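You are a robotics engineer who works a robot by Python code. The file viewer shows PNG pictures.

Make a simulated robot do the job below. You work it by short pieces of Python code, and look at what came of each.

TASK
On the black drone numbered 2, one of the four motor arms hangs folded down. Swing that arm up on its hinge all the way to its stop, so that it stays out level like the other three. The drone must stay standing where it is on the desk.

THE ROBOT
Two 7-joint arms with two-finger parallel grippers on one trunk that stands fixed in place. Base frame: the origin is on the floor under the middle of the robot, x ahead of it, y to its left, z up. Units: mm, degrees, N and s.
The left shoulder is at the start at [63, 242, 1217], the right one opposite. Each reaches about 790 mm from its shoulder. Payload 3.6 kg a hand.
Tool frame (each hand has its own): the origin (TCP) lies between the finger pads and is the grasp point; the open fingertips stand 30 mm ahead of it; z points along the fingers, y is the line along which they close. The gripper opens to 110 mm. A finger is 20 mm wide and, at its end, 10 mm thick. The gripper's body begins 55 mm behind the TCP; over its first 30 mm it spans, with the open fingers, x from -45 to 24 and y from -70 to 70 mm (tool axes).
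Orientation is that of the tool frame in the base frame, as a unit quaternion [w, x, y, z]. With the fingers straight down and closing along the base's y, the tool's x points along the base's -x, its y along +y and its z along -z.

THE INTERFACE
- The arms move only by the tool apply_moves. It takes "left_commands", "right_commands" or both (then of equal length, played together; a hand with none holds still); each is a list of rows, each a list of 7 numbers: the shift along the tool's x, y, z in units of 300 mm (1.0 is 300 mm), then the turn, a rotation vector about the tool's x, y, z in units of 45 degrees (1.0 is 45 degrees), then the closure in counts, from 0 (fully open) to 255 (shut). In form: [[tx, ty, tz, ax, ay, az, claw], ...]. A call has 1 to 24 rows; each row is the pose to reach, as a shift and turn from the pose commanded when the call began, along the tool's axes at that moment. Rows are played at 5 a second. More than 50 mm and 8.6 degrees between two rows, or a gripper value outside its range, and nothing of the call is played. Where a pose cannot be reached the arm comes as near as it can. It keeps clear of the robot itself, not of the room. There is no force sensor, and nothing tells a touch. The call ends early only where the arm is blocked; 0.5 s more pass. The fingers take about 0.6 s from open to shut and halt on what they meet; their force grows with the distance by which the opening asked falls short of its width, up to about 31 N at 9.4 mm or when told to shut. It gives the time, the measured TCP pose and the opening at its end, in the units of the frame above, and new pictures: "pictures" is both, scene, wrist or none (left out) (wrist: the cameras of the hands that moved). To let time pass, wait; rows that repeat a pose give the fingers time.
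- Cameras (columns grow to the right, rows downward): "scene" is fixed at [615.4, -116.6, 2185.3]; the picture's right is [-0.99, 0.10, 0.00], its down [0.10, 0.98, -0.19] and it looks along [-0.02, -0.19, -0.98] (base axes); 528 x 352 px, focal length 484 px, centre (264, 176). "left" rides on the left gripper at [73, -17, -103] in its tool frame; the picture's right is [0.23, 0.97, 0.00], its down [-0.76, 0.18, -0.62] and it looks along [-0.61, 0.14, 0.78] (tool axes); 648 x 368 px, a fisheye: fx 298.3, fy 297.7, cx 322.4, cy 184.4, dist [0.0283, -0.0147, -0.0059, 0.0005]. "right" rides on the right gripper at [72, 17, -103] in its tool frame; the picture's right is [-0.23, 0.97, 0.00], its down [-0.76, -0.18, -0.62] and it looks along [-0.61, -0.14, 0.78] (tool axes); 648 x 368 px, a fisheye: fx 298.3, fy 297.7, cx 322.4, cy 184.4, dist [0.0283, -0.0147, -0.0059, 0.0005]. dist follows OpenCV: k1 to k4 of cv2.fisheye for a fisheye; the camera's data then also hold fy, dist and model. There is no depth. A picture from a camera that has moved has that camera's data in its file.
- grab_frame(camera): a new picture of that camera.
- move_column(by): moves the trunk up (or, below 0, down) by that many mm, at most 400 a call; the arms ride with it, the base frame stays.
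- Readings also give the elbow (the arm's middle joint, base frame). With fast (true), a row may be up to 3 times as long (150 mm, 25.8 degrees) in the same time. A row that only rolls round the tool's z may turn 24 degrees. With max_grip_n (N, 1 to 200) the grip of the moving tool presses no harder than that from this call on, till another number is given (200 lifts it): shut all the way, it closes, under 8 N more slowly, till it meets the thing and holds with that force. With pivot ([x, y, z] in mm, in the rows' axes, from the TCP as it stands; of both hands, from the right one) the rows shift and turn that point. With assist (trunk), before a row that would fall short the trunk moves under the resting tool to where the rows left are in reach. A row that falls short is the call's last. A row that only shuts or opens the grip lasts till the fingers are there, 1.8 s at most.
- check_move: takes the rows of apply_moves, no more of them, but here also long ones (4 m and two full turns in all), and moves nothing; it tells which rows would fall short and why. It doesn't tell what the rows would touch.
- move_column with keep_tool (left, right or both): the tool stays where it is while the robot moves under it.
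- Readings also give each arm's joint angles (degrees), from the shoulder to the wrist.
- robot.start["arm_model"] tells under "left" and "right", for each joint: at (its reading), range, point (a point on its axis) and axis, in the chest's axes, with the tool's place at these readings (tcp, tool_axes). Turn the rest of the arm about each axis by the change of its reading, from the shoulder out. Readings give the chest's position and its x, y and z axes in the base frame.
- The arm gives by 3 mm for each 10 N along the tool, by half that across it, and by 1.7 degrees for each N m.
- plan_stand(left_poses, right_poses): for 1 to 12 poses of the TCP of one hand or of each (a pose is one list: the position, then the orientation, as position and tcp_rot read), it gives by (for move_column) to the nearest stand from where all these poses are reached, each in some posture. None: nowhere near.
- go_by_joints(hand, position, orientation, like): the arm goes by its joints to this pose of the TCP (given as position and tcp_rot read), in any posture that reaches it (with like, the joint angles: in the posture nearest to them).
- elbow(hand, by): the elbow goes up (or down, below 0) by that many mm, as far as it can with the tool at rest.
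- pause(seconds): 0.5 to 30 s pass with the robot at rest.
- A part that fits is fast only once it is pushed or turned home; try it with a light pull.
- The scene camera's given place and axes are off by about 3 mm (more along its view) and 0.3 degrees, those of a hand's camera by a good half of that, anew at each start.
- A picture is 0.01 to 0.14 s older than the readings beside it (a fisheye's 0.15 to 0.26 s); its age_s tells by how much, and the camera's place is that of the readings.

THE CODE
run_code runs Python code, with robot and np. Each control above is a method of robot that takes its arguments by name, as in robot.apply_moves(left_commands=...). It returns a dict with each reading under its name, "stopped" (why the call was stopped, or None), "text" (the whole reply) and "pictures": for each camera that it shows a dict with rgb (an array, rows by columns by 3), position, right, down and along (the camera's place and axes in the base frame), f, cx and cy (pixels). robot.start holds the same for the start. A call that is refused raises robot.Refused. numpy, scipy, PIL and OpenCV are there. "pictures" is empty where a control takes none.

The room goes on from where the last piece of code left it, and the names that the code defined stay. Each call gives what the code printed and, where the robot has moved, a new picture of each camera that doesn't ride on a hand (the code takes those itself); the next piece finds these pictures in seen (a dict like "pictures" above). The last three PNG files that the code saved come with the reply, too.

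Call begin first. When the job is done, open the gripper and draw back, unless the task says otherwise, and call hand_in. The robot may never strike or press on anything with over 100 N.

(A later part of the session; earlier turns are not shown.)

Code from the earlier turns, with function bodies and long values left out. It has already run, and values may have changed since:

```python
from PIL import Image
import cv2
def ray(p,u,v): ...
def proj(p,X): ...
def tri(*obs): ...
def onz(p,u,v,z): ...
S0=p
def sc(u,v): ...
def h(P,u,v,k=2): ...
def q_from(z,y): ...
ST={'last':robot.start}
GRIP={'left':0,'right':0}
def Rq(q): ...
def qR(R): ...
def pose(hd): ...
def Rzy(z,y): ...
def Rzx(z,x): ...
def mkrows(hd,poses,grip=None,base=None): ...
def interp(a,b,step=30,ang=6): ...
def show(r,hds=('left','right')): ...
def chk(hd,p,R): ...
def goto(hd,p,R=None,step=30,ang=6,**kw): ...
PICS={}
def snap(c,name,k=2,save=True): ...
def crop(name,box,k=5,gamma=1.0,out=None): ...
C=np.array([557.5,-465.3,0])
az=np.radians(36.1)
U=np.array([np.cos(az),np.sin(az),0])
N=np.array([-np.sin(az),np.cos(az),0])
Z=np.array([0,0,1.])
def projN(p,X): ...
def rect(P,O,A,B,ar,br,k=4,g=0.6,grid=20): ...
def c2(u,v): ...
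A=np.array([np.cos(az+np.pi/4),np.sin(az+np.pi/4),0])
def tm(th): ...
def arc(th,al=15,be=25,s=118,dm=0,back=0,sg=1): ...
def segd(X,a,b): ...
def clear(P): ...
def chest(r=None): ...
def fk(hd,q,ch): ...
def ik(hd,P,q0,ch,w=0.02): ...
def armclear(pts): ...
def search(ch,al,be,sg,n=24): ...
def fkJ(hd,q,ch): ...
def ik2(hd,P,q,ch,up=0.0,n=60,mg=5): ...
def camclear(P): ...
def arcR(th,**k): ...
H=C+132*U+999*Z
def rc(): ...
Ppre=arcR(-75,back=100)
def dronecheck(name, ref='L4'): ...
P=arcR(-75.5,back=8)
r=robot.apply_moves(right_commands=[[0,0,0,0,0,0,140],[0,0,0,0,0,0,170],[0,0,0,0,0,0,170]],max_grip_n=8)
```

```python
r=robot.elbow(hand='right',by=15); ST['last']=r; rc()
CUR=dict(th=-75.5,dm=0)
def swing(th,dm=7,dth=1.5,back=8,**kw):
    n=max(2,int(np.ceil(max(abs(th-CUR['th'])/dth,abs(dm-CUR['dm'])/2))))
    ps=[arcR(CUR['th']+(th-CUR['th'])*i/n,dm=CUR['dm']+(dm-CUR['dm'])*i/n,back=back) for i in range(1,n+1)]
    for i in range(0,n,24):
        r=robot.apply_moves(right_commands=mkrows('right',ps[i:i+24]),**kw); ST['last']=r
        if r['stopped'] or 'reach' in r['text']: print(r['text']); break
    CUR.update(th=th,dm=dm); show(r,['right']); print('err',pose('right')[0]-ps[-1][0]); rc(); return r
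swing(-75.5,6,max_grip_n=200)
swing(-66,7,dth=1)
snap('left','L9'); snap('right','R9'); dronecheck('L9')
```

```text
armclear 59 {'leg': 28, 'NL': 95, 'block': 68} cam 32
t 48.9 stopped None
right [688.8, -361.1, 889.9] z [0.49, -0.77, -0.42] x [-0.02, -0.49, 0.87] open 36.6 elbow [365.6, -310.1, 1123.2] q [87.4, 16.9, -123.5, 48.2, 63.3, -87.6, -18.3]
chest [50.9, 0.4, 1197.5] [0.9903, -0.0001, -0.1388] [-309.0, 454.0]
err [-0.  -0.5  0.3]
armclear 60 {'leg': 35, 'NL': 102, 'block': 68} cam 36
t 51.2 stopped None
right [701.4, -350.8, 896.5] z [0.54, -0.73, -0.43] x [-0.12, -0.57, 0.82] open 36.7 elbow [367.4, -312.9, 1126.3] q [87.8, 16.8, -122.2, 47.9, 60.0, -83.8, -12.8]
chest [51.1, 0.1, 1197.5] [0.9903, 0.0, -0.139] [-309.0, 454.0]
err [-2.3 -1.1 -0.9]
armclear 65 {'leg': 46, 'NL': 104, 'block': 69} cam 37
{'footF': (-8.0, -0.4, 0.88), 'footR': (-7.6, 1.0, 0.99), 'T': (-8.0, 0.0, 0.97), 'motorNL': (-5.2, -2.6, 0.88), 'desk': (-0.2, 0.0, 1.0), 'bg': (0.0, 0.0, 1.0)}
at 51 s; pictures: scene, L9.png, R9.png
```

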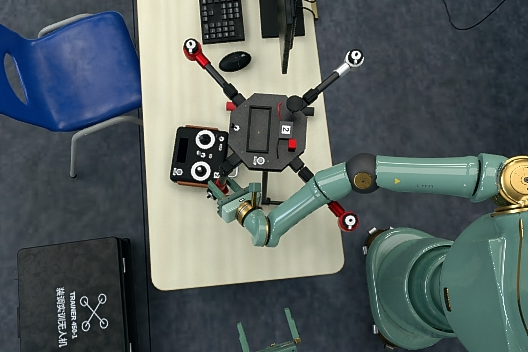

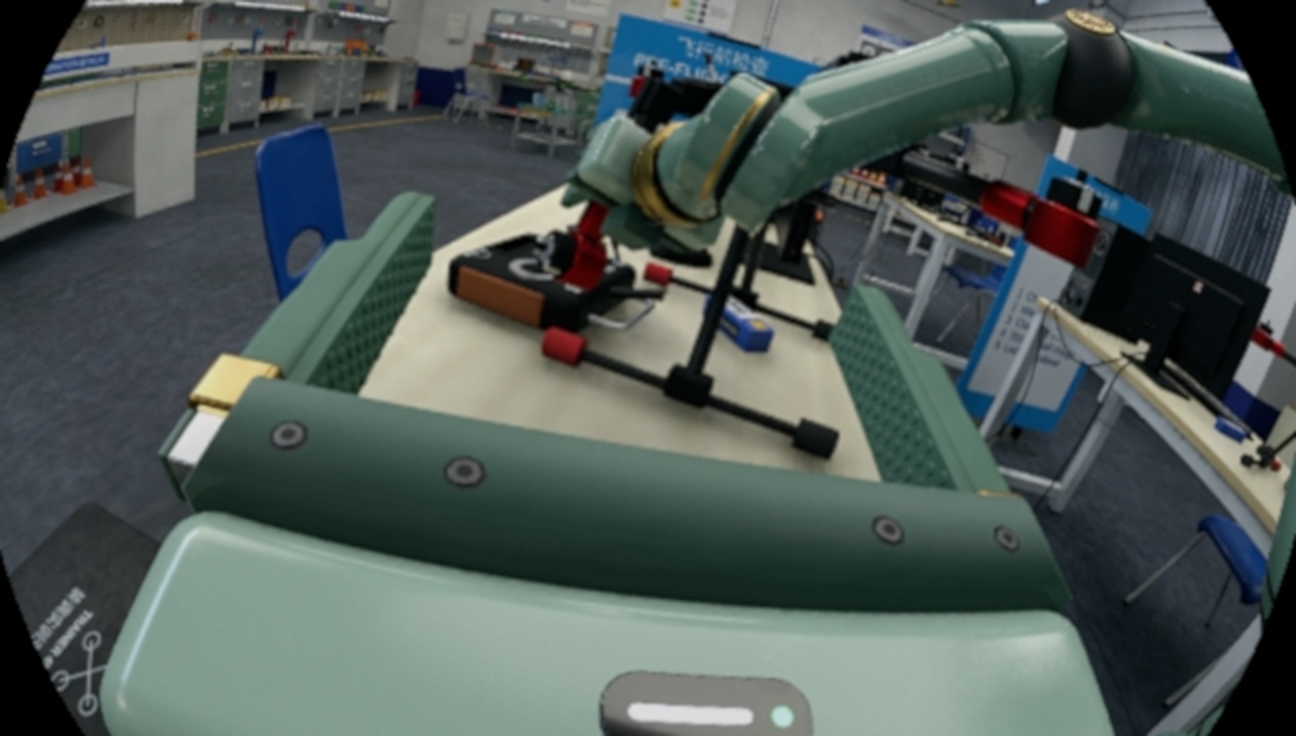

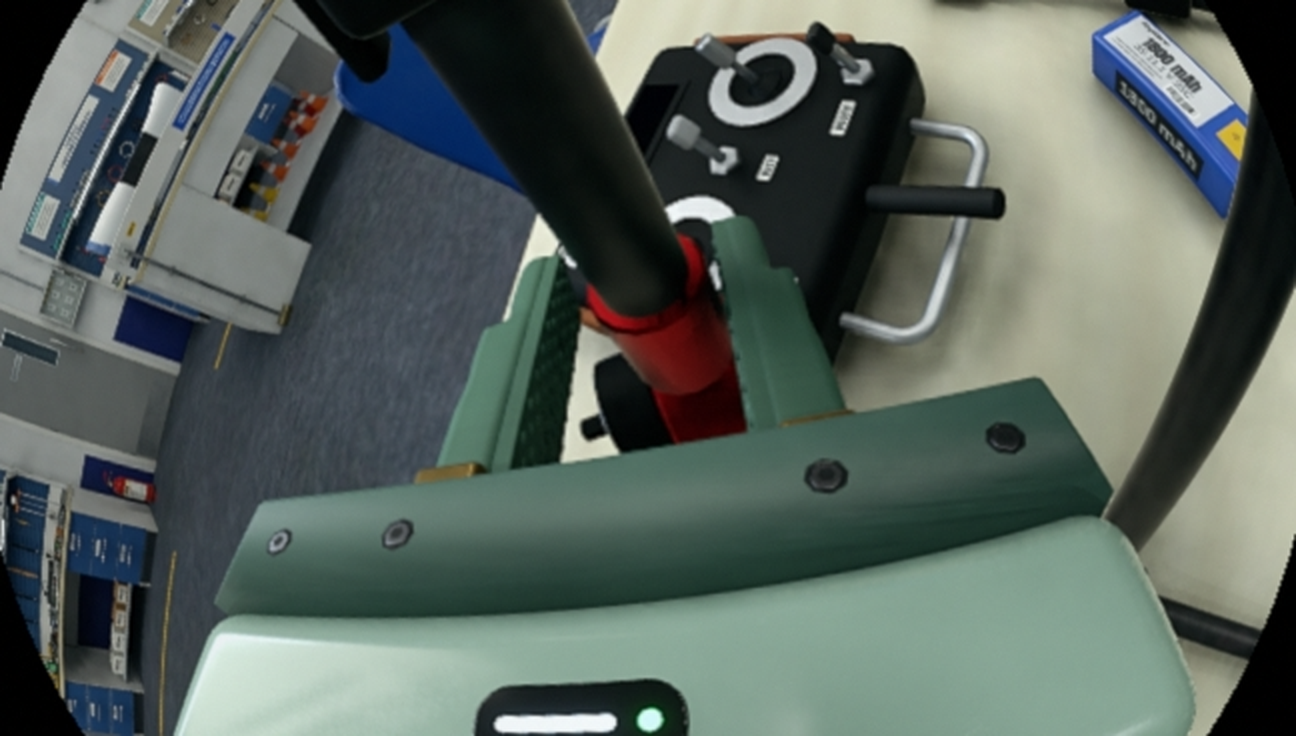

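```python
def scenepose(name=None,P=None,verbose=True):
    P=P or snap('scene',name,save=False)
    g=lambda p: cv2.resize(cv2.cvtColor(p['rgb'],cv2.COLOR_RGB2GRAY).astype(np.float32),None,fx=6,fy=6,interpolation=cv2.INTER_CUBIC)
    a,b=g(S0),g(P); X0=[];X1=[]
    for k,(u,v,z) in dict(mNL=(356,214,1030),mNR=(360,50,1030),mFR=(195,41,1030),two=(291,124,1035),logo=(265,156,1018)).items():
        w=7;m=16
        t=a[(v-w)*6:(v+w)*6,(u-w)*6:(u+w)*6]; s=b[(v-w-m)*6:(v+w+m)*6,(u-w-m)*6:(u+w+m)*6]
        _,mx,_,l=cv2.minMaxLoc(cv2.matchTemplate(s,t,cv2.TM_CCOEFF_NORMED))
        p0=onz(S0,u,v,z);p1=onz(S0,u+l[0]/6-m,v+l[1]/6-m,z)
        if verbose: print(' ',k,(p1-p0)[:2],round(mx,2),end=';')
        if mx>0.8: X0.append(p0[:2]);X1.append(p1[:2])
    X0=np.array(X0)-C0[:2];X1=np.array(X1)-C0[:2];a0=X0-X0.mean(0);a1=X1-X1.mean(0)
    an=np.arctan2((a0[:,0]*a1[:,1]-a0[:,1]*a1[:,0]).sum(),(a0*a1).sum()); Rm=np.array([[np.cos(an),-np.sin(an)],[np.sin(an),np.cos(an)]])
    d=X1.mean(0)-Rm@X0.mean(0); print('\ndrone shift',d,'yaw',round(np.degrees(an),2)); return d,an
C0=C.copy(); az0=az
def frame(d,an):
    a=az0+an; return C0+np.r_[d,0],np.array([np.cos(a),np.sin(a),0]),np.array([-np.sin(a),np.cos(a),0])
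d,an=scenepose('S9'); C1,U1,N1=frame(d,an)
Image.fromarray(np.hstack([rect(PICS['R8'],C0,U,Z,(100,240),(800,1020),k=5),rect(PICS['R9'],C1,U1,Z,(100,240),(800,1020),k=5)])).save('rect.png')
crop('S9',(150,10,390,250),4)
```

```text
mNL [17.4 12.3] 0.98;  mNR [13.  12.9] 0.98;  mFR [12.2  8.5] 0.97;  two [14.9 11. ] 0.94;  logo [15.5  9.9] 0.93;
drone shift [14.8 10.4] yaw -0.61
at 51 s; pictures: rect.png, S9_c.png
```

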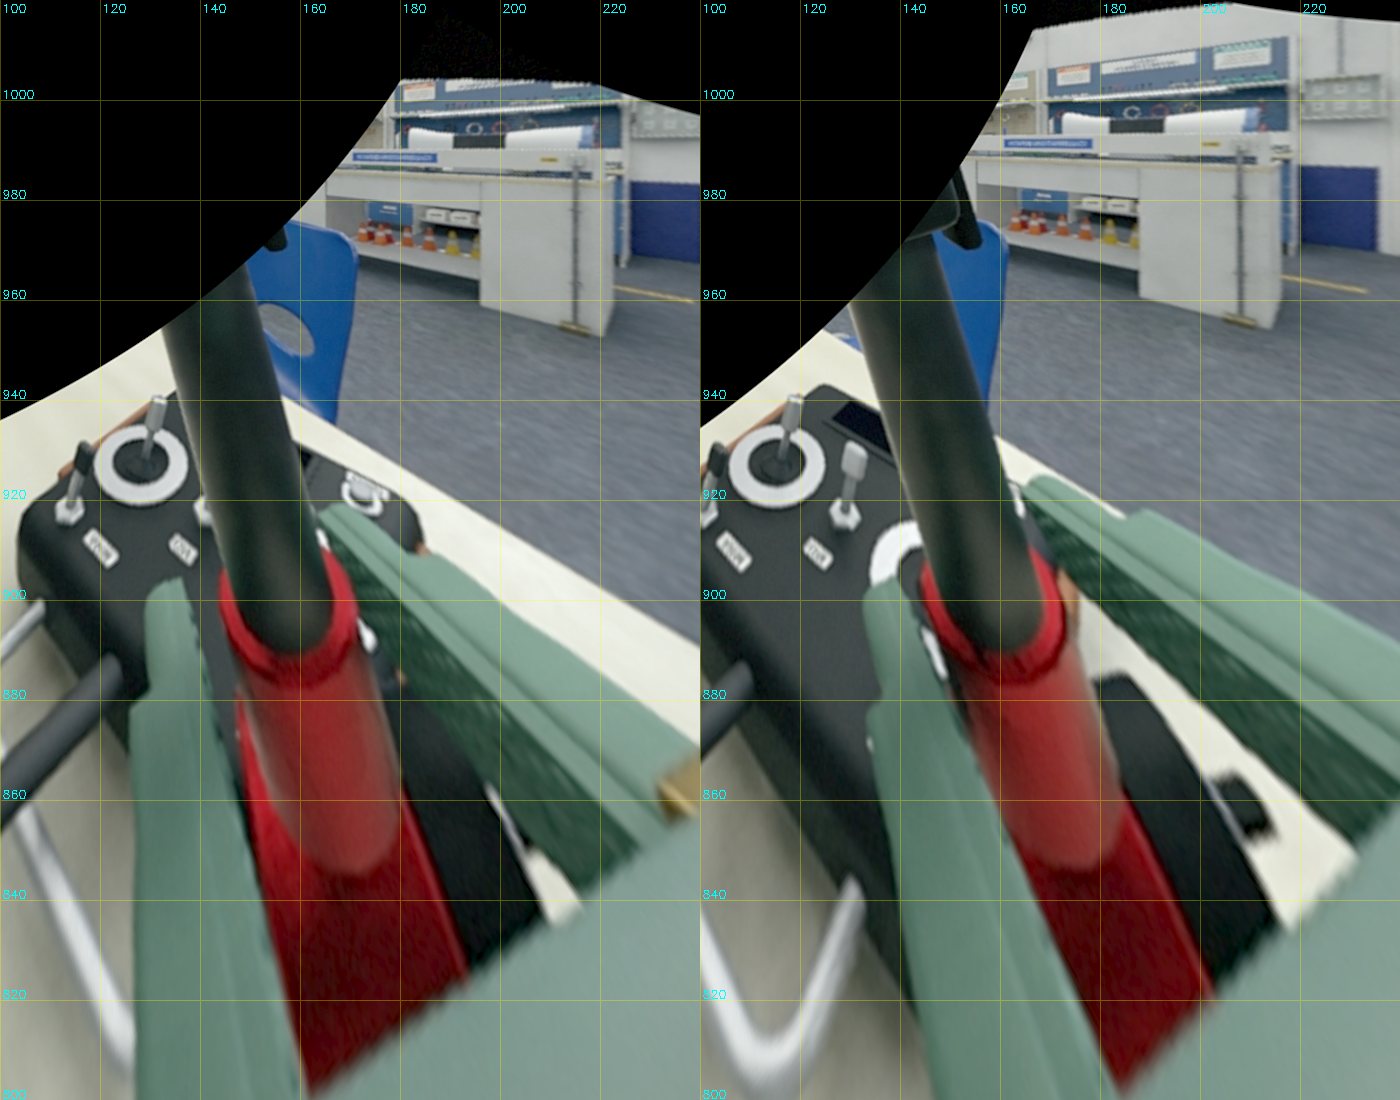

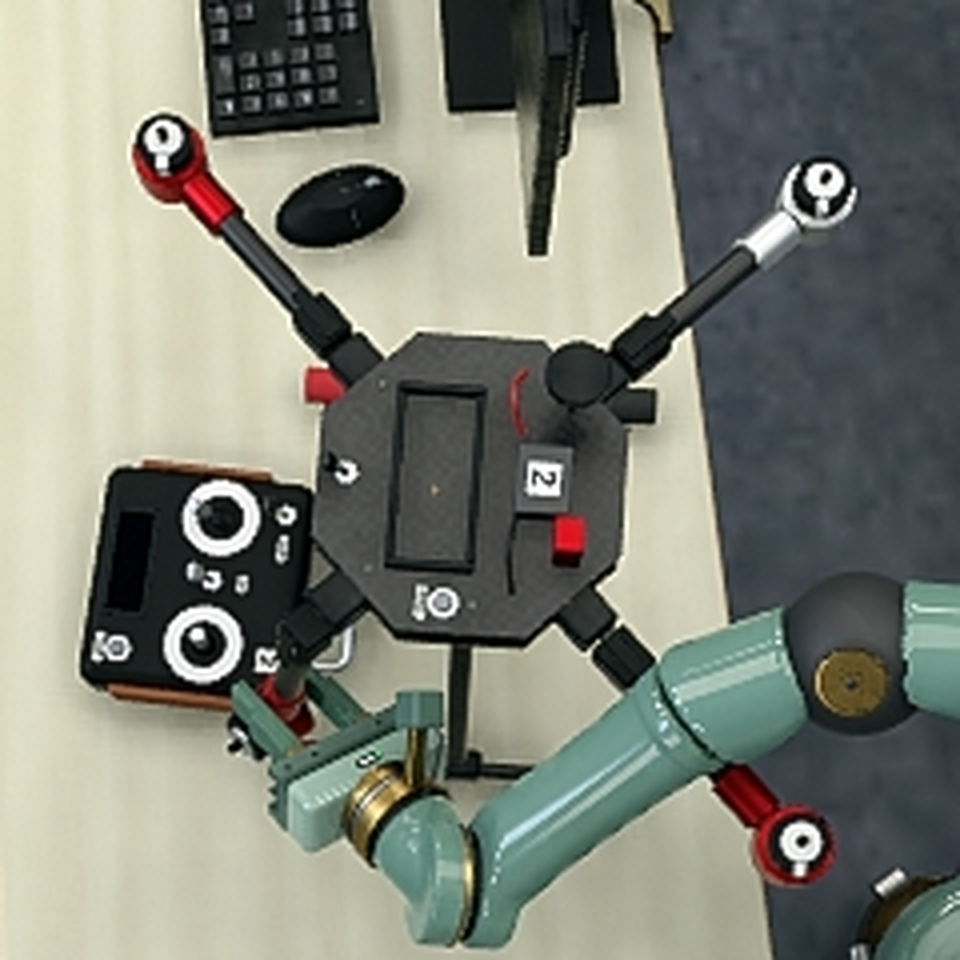

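```python
def setframe(d,an):
    global C,U,N,H,A
    C,U,N=frame(d,an); H=C+132*U+999*Z; A=(U+N)/np.sqrt(2)
setframe(d,an)
P=arcR(-73.8,back=4,s=120); print(P[0],pose('right')[0])
r=goto('right',P[0],P[1],step=2,ang=1.5); rc()
snap('right','R10a')
GRIP['right']=255
r=robot.apply_moves(right_commands=[[0,0,0,0,0,0,185],[0,0,0,0,0,0,195],[0,0,0,0,0,0,205],[0,0,0,0,0,0,220],[0,0,0,0,0,0,255],[0,0,0,0,0,0,255]]); ST['last']=r; show(r,['right'])
snap('right','R10'); d,an=scenepose('S10')
```

```text
[ 705.  -355.8  885.4] [ 701.4 -350.8  896.5]
t 53.1 stopped None
right [706.2, -353.7, 887.2] z [0.5, -0.76, -0.42] x [-0.04, -0.5, 0.86] open 36.3 elbow [367.8, -280.6, 1106.4] q [84.2, 11.6, -121.9, 36.0, 61.6, -81.7, -22.9]
chest [51.0, 0.4, 1197.5] [0.9903, 0.0, -0.1388] [-309.0, 454.0]
armclear 48 {'leg': 32, 'NL': 98, 'block': 69} cam 33
t 55.0 stopped None
right [707.1, -354.2, 886.5] z [0.49, -0.76, -0.42] x [-0.04, -0.5, 0.86] open 27.1 elbow [368.1, -279.1, 1104.6] q [83.9, 11.2, -121.7, 35.0, 61.8, -81.6, -23.7]
chest [50.9, 0.4, 1197.5] [0.9903, 0.0, -0.1388] [-309.0, 454.0]
  mNL [20.8 14. ] 0.97;  mNR [14.1 15.1] 0.97;  mFR [13.1  8.4] 0.97;  two [17.  11.6] 0.95;  logo [18.  10.5] 0.96;
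drone shift [16.9 11.1] yaw -0.92
at 55 s; pictures: scene, R10a.png, R10.png
```

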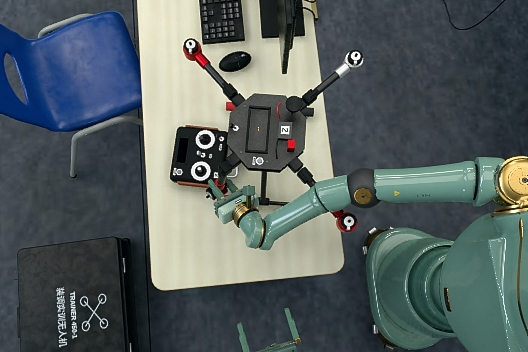

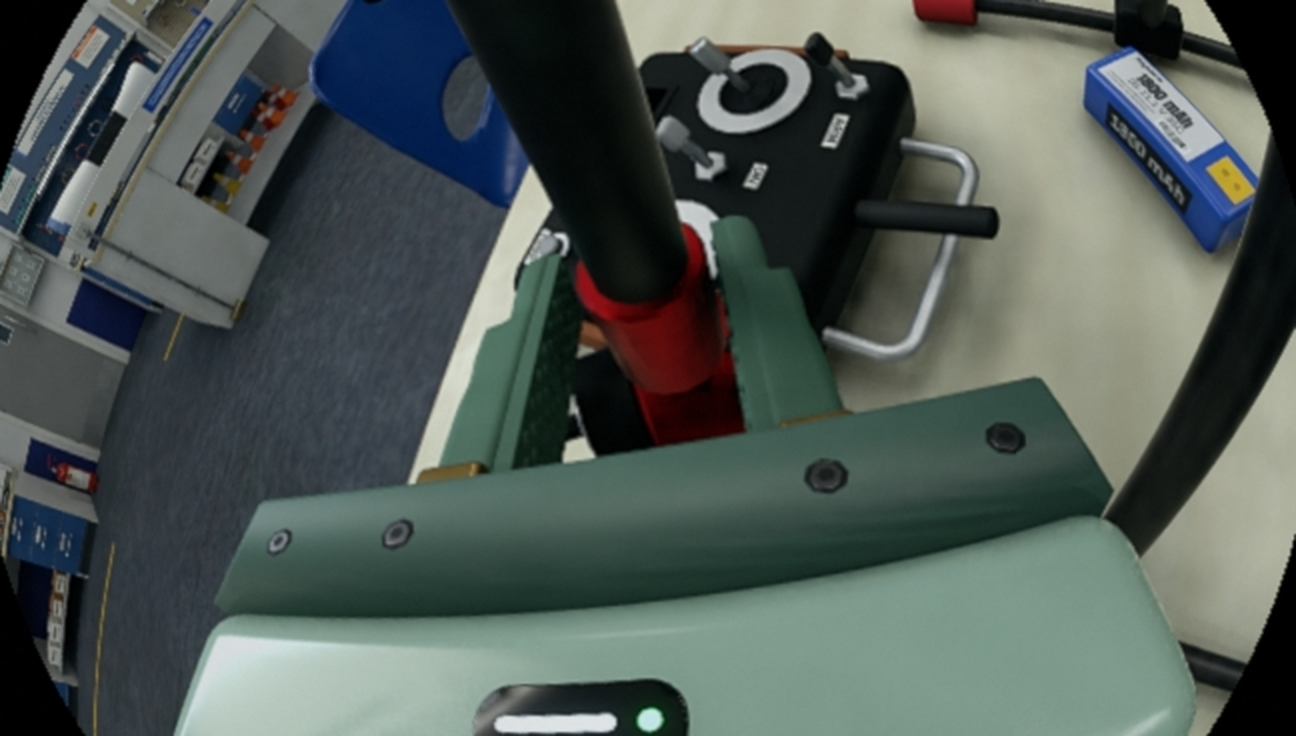

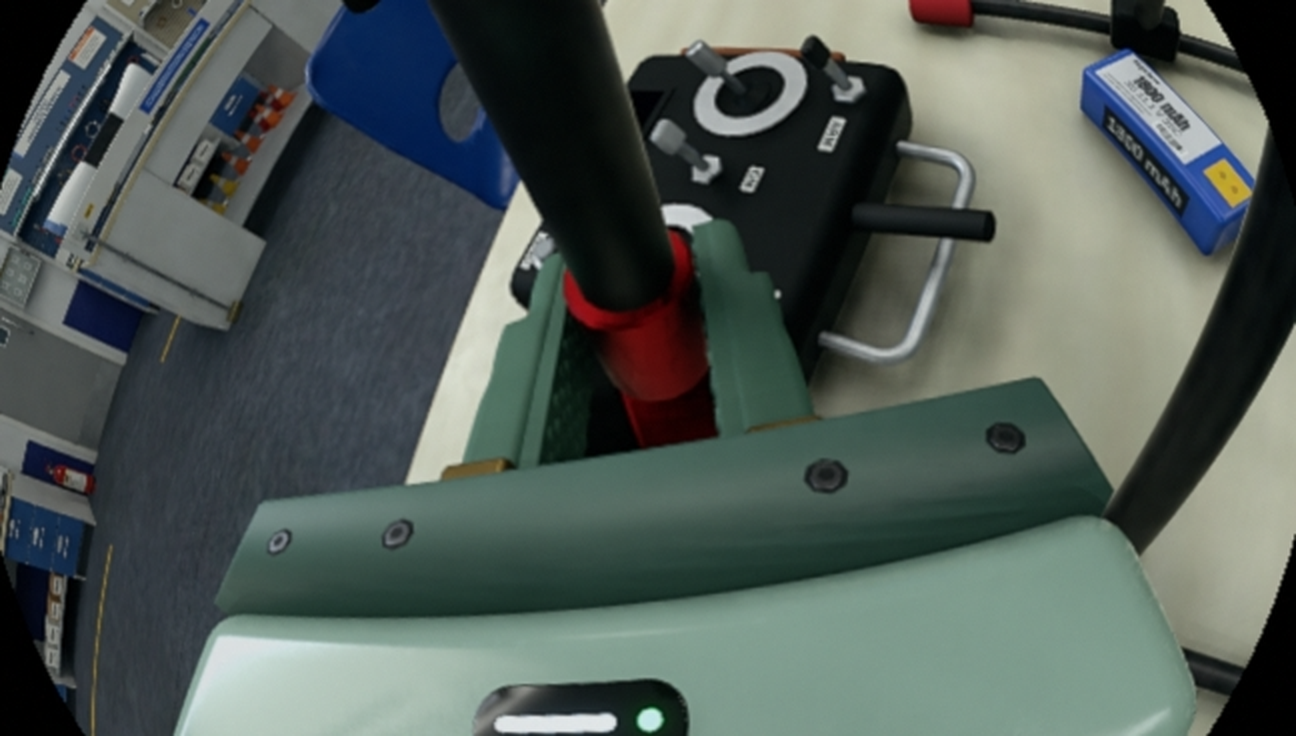

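```python
r=robot.pause(seconds=0.6); ST['last']=r; show(r,['right'])
p,R=pose('right')
r=goto('right',p-np.r_[d,0]*0.5,R,step=2); rc()
r=robot.elbow(hand='right',by=20); ST['last']=r; show(r,['right']); rc()
d,an=scenepose('S11'); snap('right','R11'); snap('left','L11'); dronecheck('L11')
```

```text
t 55.6 stopped None
right [707.1, -354.2, 886.5] z [0.49, -0.76, -0.42] x [-0.04, -0.5, 0.86] open 27.1 elbow [369.9, -276.5, 1103.8] q [83.9, 11.2, -121.7, 35.0, 61.8, -81.6, -23.7]
chest [50.9, 0.4, 1197.5] [0.9903, 0.0, -0.1388] [-309.0, 454.0]
t 57.3 stopped None
right [698.9, -359.6, 887.0] z [0.49, -0.77, -0.42] x [-0.03, -0.5, 0.87] open 27.1 elbow [367.4, -293.0, 1112.0] q [85.1, 14.1, -121.8, 40.9, 61.7, -84.4, -21.1]
chest [51.3, 1.4, 1197.1] [0.9902, 0.0, -0.1396] [-309.0, 454.0]
armclear 47 {'leg': 24, 'NL': 91, 'block': 66} cam 27
t 58.0 stopped None
right [698.8, -359.9, 887.1] z [0.48, -0.77, -0.42] x [-0.03, -0.5, 0.87] open 27.1 elbow [373.8, -284.2, 1127.3] q [89.5, 11.2, -136.9, 41.6, 72.5, -79.8, -18.3]
chest [52.4, 0.1, 1196.4] [0.9901, 0.0, -0.1404] [-309.0, 454.0]
armclear 57 {'leg': 24, 'NL': 92, 'block': 66} cam 27
  mNL [14.5  9. ] 0.96;  mNR [ 7.9 10.2] 0.97;  mFR [6.7 3.5] 0.96;  two [10.7  6.7] 0.99;  logo [11.4  5.7] 0.92;
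drone shift [10.5  6.2] yaw -0.91
{'footF': (-6.0, -1.0, 0.92), 'footR': (-6.4, 0.4, 0.99), 'T': (-7.2, -0.4, 0.99), 'motorNL': (-5.0, -2.4, 0.88), 'desk': (0.0, 0.0, 1.0), 'bg': (0.0, 0.0, 1.0)}
at 58 s; pictures: scene, R11.png, L11.png
```

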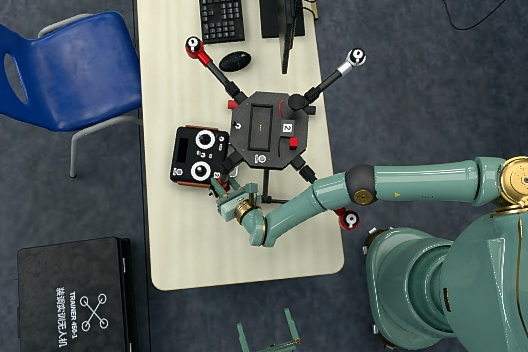

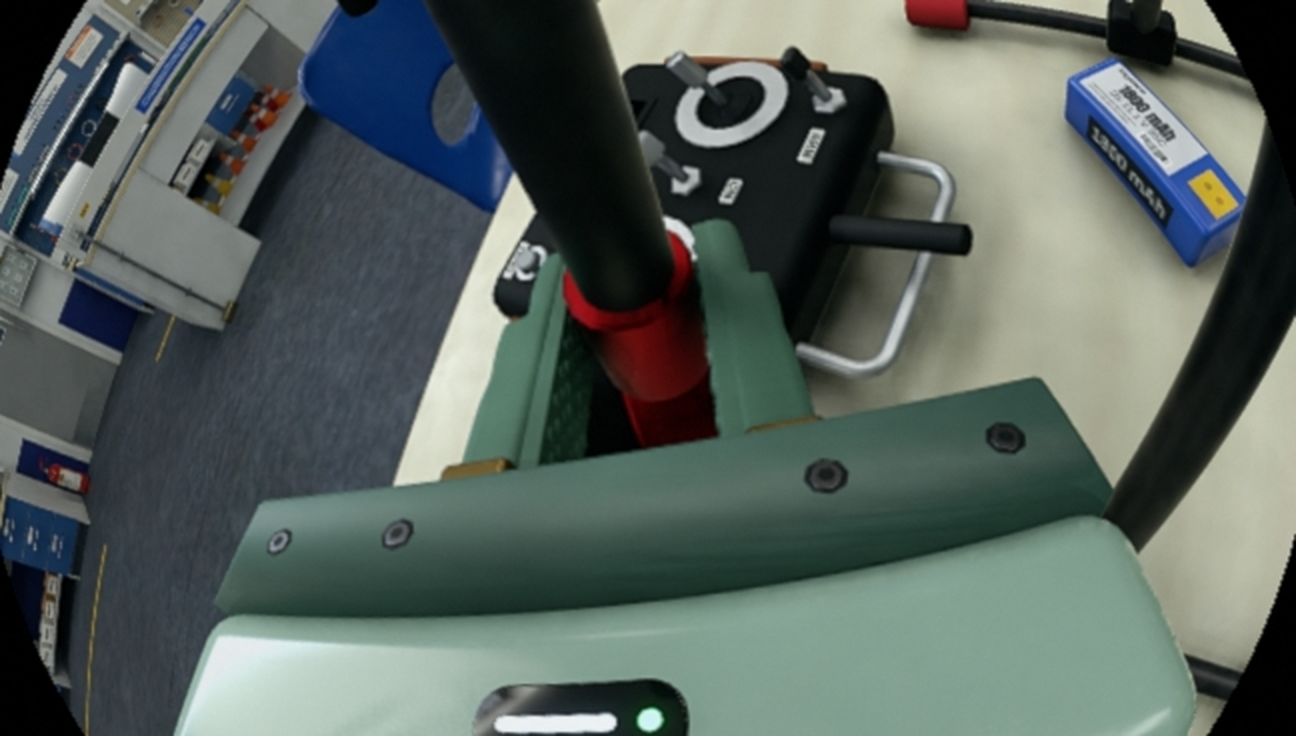

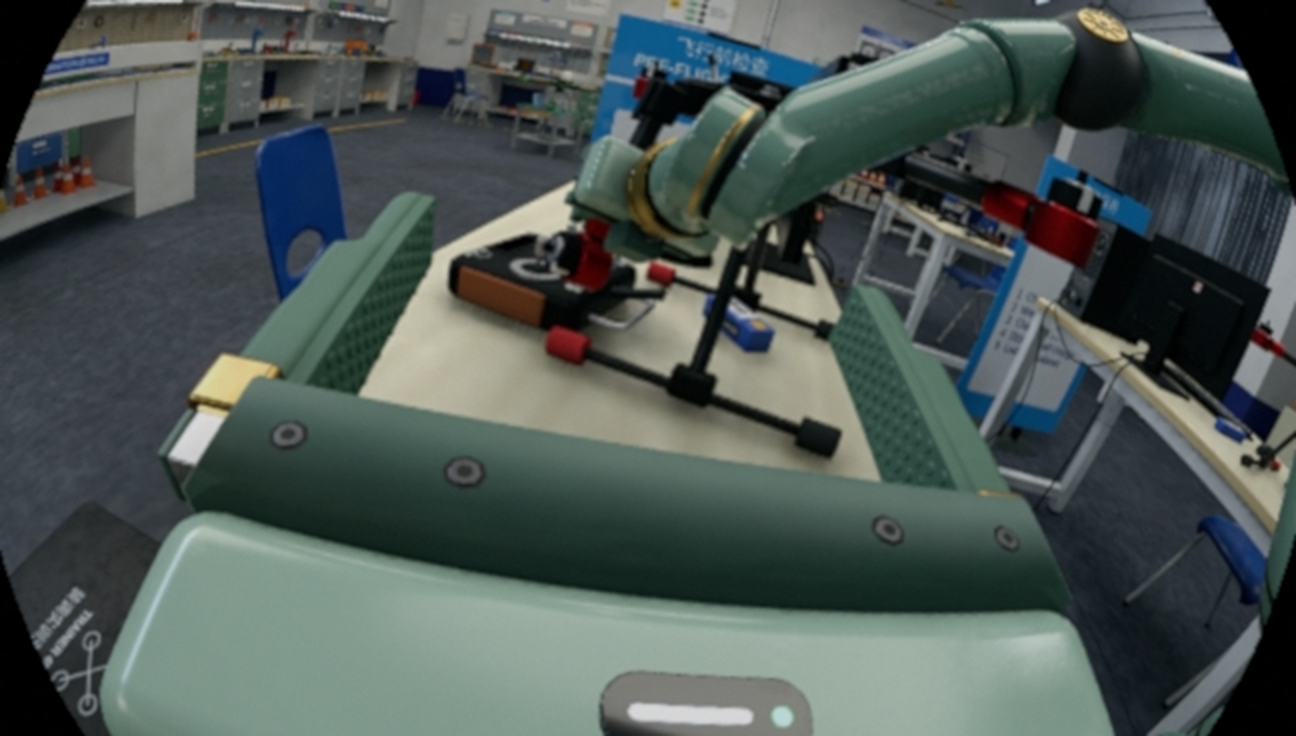

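```python
P=arcR(-73.8,back=4,s=120)
Ht=P[1].inv().apply(H-P[0]); Axt=P[1].inv().apply(-N); Tt=P[1].inv().apply(tm(-73.8)[0]); Mt=P[1].inv().apply(tm(-73.8)[1])
print(Ht,Axt.round(2).tolist())
def state():
    p,R=pose('right'); Hh=p+R.apply(Ht); t=R.apply(Tt); ax=R.apply(Axt)
    U0=np.array([np.cos(az0),np.sin(az0),0]);N0=np.cross(Z,U0)
    print('hand-implied hinge (U,N,z)',np.array([(Hh-C0)@U0,(Hh-C0)@N0,Hh[2]]),'angle',round(np.degrees(np.arctan2(t[2],t@U0)),1),'axis',np.round(np.degrees([ax@U0,ax[2]]),1))
def turn(deg,shift=(0,0,0),dth=1.0):
    p,R=pose('right'); n=max(2,int(np.ceil(abs(deg)/dth)),int(np.ceil(np.linalg.norm(shift)/2))); n=min(n,24)
    sh=R.inv().apply(np.array(shift,float))
    rows=[list(map(float,np.r_[sh*i/n/300,Axt*deg*i/n/45]))+[GRIP['right']] for i in range(1,n+1)]
    r=robot.apply_moves(right_commands=rows,pivot=list(map(float,Ht))); ST['last']=r
    if r['stopped'] or 'reach' in r['text']: print(r['text'])
    show(r,['right']); rc(); state(); return r
def handrect(name,k=4):
    Pc=PICS[name]; p,R=POSES[name]
    return rect(Pc,p+R.apply(Ht),R.apply(Mt),-R.apply(Tt),(-40,40),(-170,0),k=k,grid=10)
POSES={}
def look(n):
    snap('right','R%s'%n); POSES['R%s'%n]=pose('right'); snap('left','L%s'%n); dronecheck('L%s'%n); return scenepose('S%s'%n)
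POSES['R11']=pose('right'); state()
turn(6,shift=-3*U)
d,an=look(12)
Image.fromarray(np.hstack([handrect('R11'),handrect('R12')])).save('rect.png')
```

```text
[110.5   0.  -42.9] [0.38, -0.17, 0.91]
hand-implied hinge (U,N,z) [ 143.5   -1.3 1000.9] angle -74.3 axis [-0.8 -0. ]
t 59.5 stopped None
right [706.8, -355.5, 889.5] z [0.52, -0.74, -0.42] x [-0.1, -0.55, 0.83] open 27.5 elbow [370.6, -292.1, 1119.5] q [87.2, 13.8, -126.1, 42.1, 63.1, -81.1, -15.5]
chest [52.5, -0.1, 1196.4] [0.9901, 0.0002, -0.1405] [-309.0, 454.0]
armclear 53 {'leg': 29, 'NL': 91, 'block': 65} cam 26
hand-implied hinge (U,N,z) [141.2  -2.3 999.4] angle -68.5 axis [-0.8 -0. ]
{'footF': (-5.4, -1.2, 0.92), 'footR': (-5.8, 0.4, 0.99), 'T': (-6.4, -0.4, 0.99), 'motorNL': (-4.2, -2.2, 0.89), 'desk': (0.2, -0.2, 1.0), 'bg': (0.2, -0.2, 0.99)}
  mNL [13.2  8.3] 0.98;  mNR [6.9 9.4] 0.97;  mFR [5.8 3.1] 0.98;  two [9.8 6.3] 0.94;  logo [10.5  5.3] 0.94;
drone shift [9.5 5.7] yaw -0.86
at 60 s; pictures: scene, R12.png, L12.png, rect.png
```

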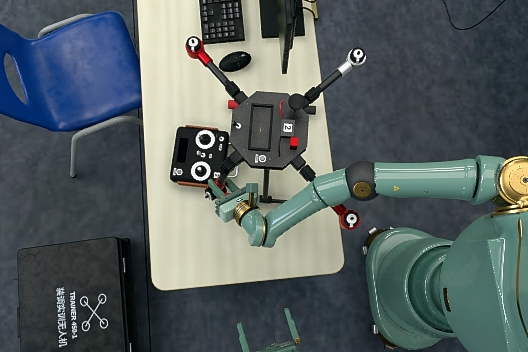

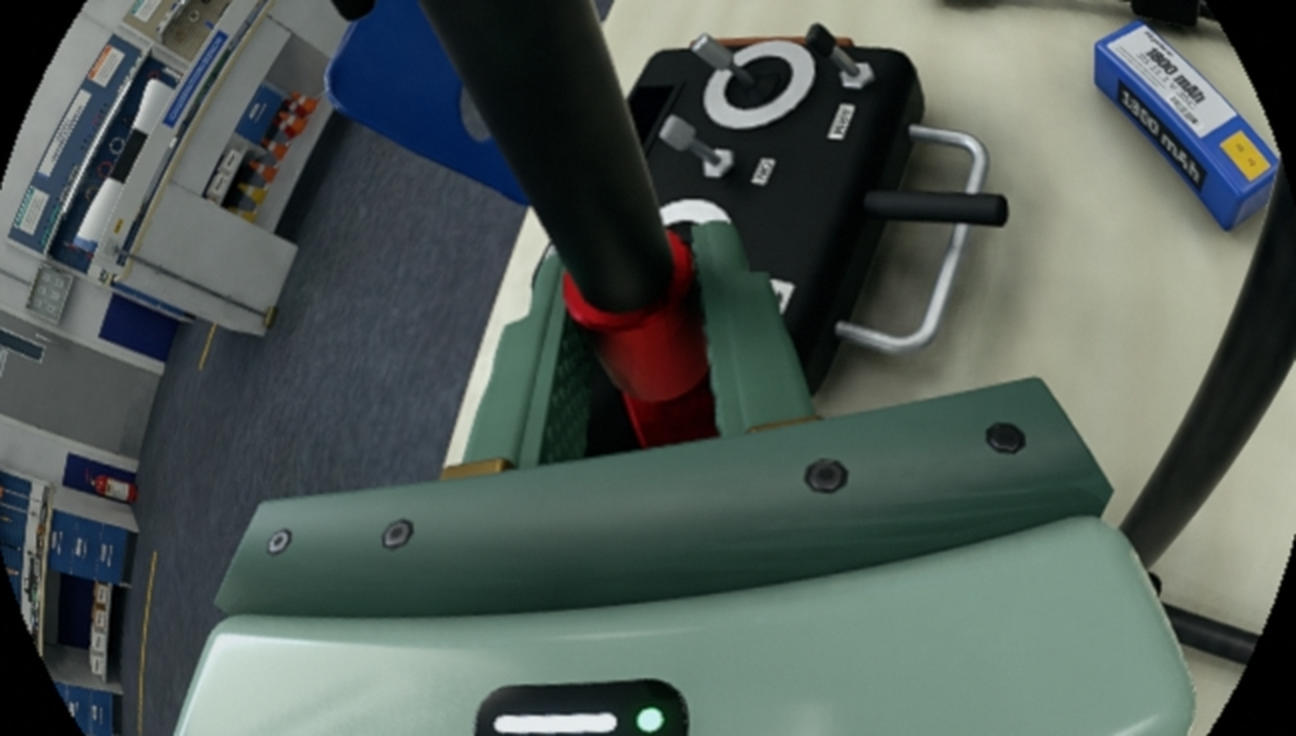

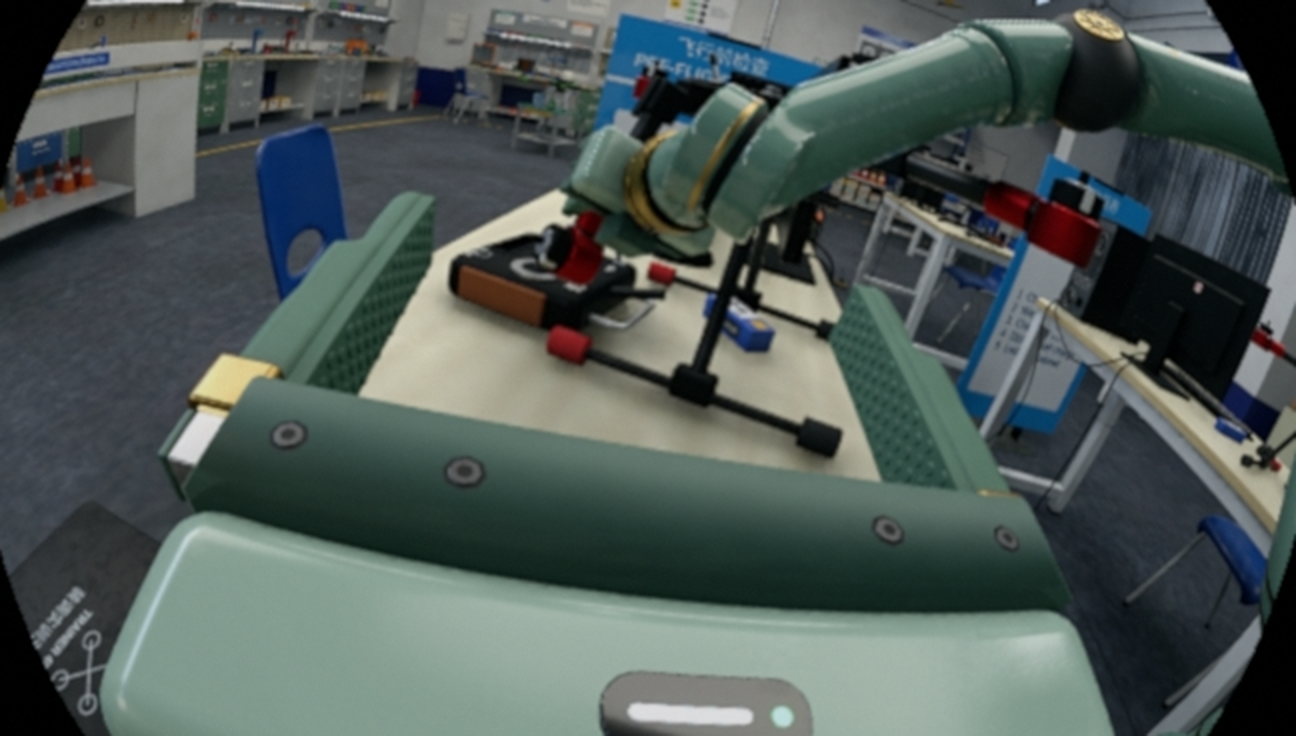

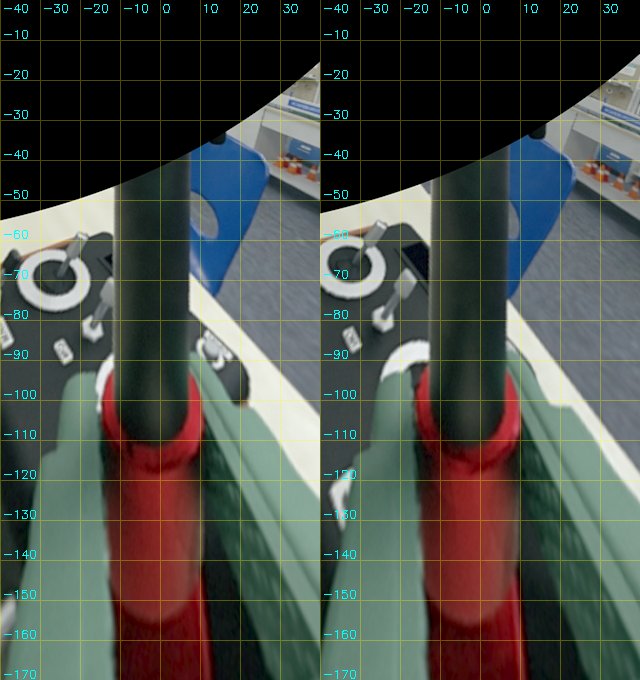

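```python
turn(14,shift=np.r_[-d*0.6,-1.5])
d,an=look(13)
```

```text
t 62.6 stopped None
right [719.9, -343.7, 902.6] z [0.6, -0.68, -0.41] x [-0.26, -0.65, 0.71] open 27.5 elbow [369.1, -305.5, 1124.3] q [87.8, 16.2, -121.9, 45.9, 55.1, -77.9, -3.8]
chest [52.1, 0.2, 1196.9] [0.9902, 0.0, -0.1398] [-309.0, 454.0]
armclear 57 {'leg': 42, 'NL': 86, 'block': 61} cam 24
hand-implied hinge (U,N,z) [133.7  -0.2 998.8] angle -54.6 axis [-0.6  0.1]
{'footF': (-2.2, -1.0, 0.98), 'footR': (-2.6, 0.0, 0.99), 'T': (-2.8, -0.6, 1.0), 'motorNL': (-2.0, -1.0, 0.94), 'desk': (0.0, -0.2, 1.0), 'bg': (0.0, -0.2, 0.99)}
  mNL [6.6 4.2] 0.98;  mNR [1.5 4.9] 0.97;  mFR [ 0.9 -0.1] 0.98;  two [3.6 2.2] 0.96;  logo [4.7 1.7] 0.93;
drone shift [3.7 2. ] yaw -0.69
at 63 s; pictures: scene, R13.png, L13.png
```

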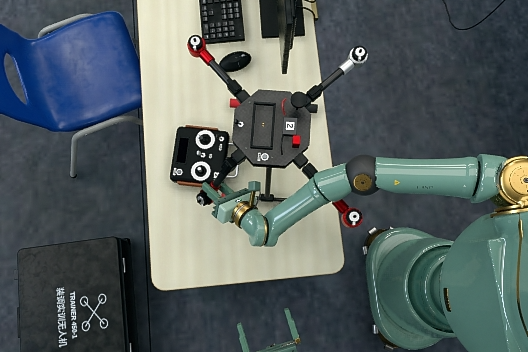

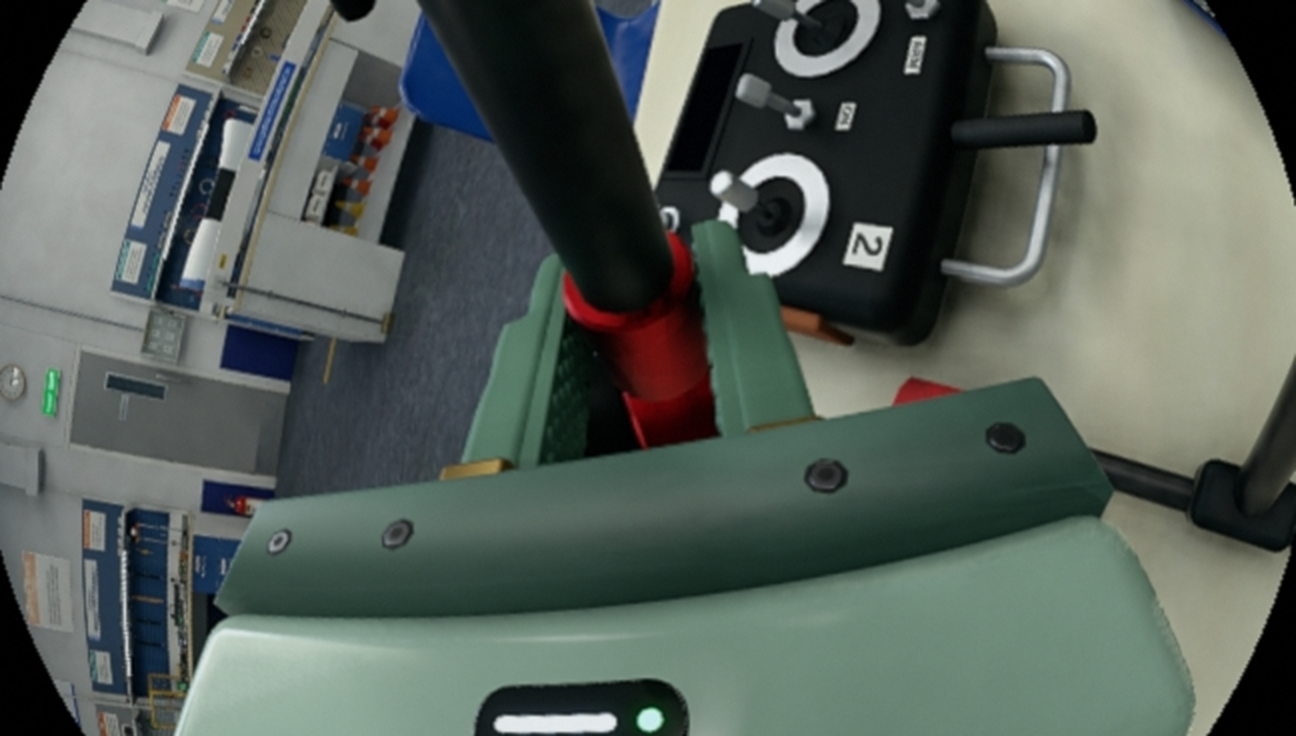

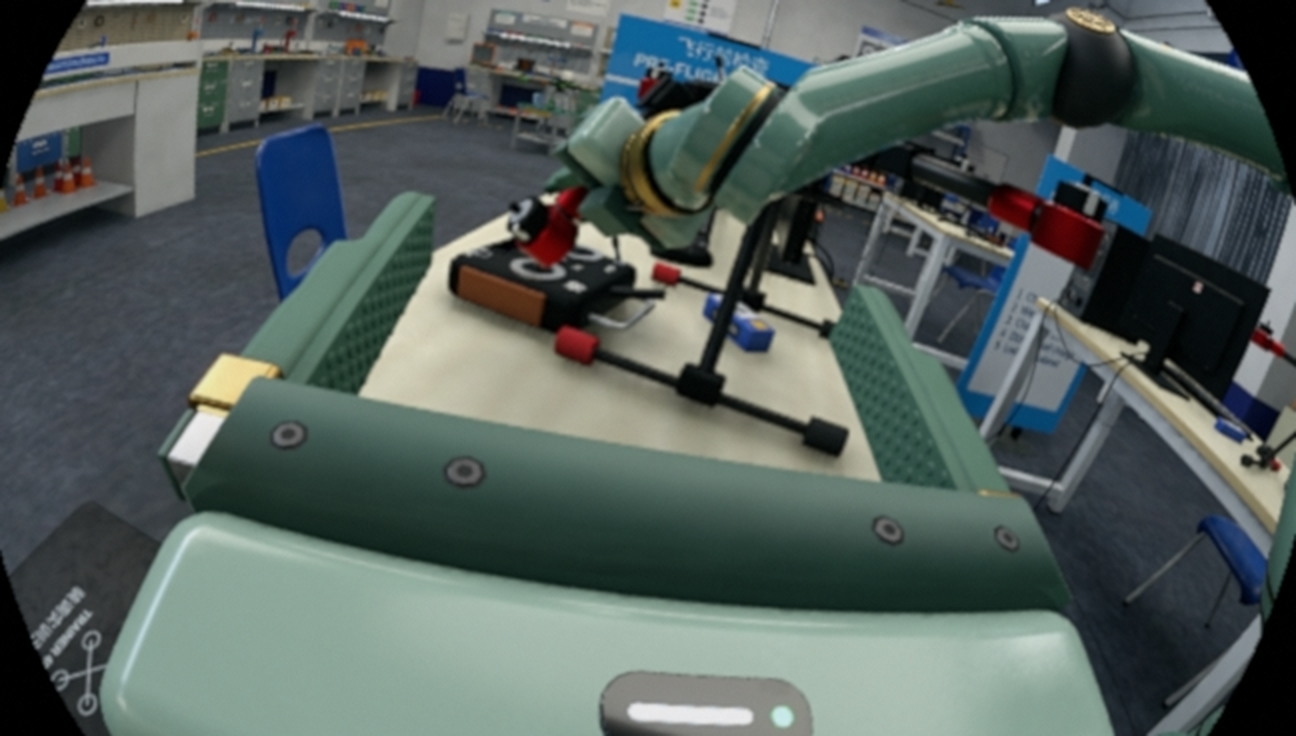

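```python
setframe(d,an)
turn(16,shift=np.r_[-d*0.7,-1.5])
d,an=look(14)
if np.linalg.norm(d)<6:
    turn(16,shift=np.r_[-d*0.5,-0.5])
    d,an=look(15)
```

```text
t 66.0 stopped None
right [737.6, -331.0, 925.8] z [0.7, -0.62, -0.36] x [-0.4, -0.76, 0.52] open 27.5 elbow [370.7, -312.7, 1135.0] q [89.1, 17.8, -119.8, 48.9, 47.3, -74.7, 10.8]
chest [52.0, 0.2, 1196.9] [0.9902, 0.0, -0.1398] [-309.0, 454.0]
armclear 72 {'leg': 79, 'NL': 102, 'block': 67} cam 34
hand-implied hinge (U,N,z) [131.3  -0.2 998.7] angle -38.3 axis [-0.5  0.2]
{'footF': (-1.0, -0.6, 0.99), 'footR': (-1.4, 0.0, 1.0), 'T': (-1.6, -0.4, 1.0), 'motorNL': (-1.4, -0.4, 0.95), 'desk': (0.0, -0.2, 1.0), 'bg': (0.0, 0.0, 1.0)}
  mNL [4.  2.4] 0.98;  mNR [-0.5  2.8] 0.98;  mFR [-1.  -1.3] 0.96;  two [1.3 0.7] 0.93;  logo [ 2.1 -0.2] 0.96;
drone shift [1.4 0.4] yaw -0.59
t 69.5 stopped None
right [749.4, -321.3, 954.7] z [0.78, -0.56, -0.29] x [-0.49, -0.83, 0.29] open 27.5 elbow [365.2, -324.2, 1140.4] q [90.3, 20.3, -117.0, 53.3, 38.9, -73.8, 26.4]
chest [52.3, 0.1, 1196.9] [0.9902, 0.0001, -0.1399] [-309.0, 454.0]
armclear 79 {'leg': 99, 'NL': 106, 'block': 66} cam 35
hand-implied hinge (U,N,z) [129.9   0.3 998.8] angle -22.1 axis [-0.3  0.2]
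{'footF': (-0.4, -0.2, 0.99), 'footR': (-0.8, 0.0, 1.0), 'T': (-0.8, 0.0, 1.0), 'motorNL': (-1.0, 0.0, 0.96), 'desk': (-0.2, 0.0, 1.0), 'bg': (0.0, 0.0, 0.99)}
  mNL [1.8 1.4] 0.98;  mNR [-1.4  2. ] 0.97;  mFR [-1.8 -1.7] 0.96;  two [0. 0.] 0.99;  logo [ 0.4 -0.5] 0.97;
drone shift [-0.1 -0.2] yaw -0.46
at 70 s; pictures: scene, L14.png, R15.png, L15.png
```

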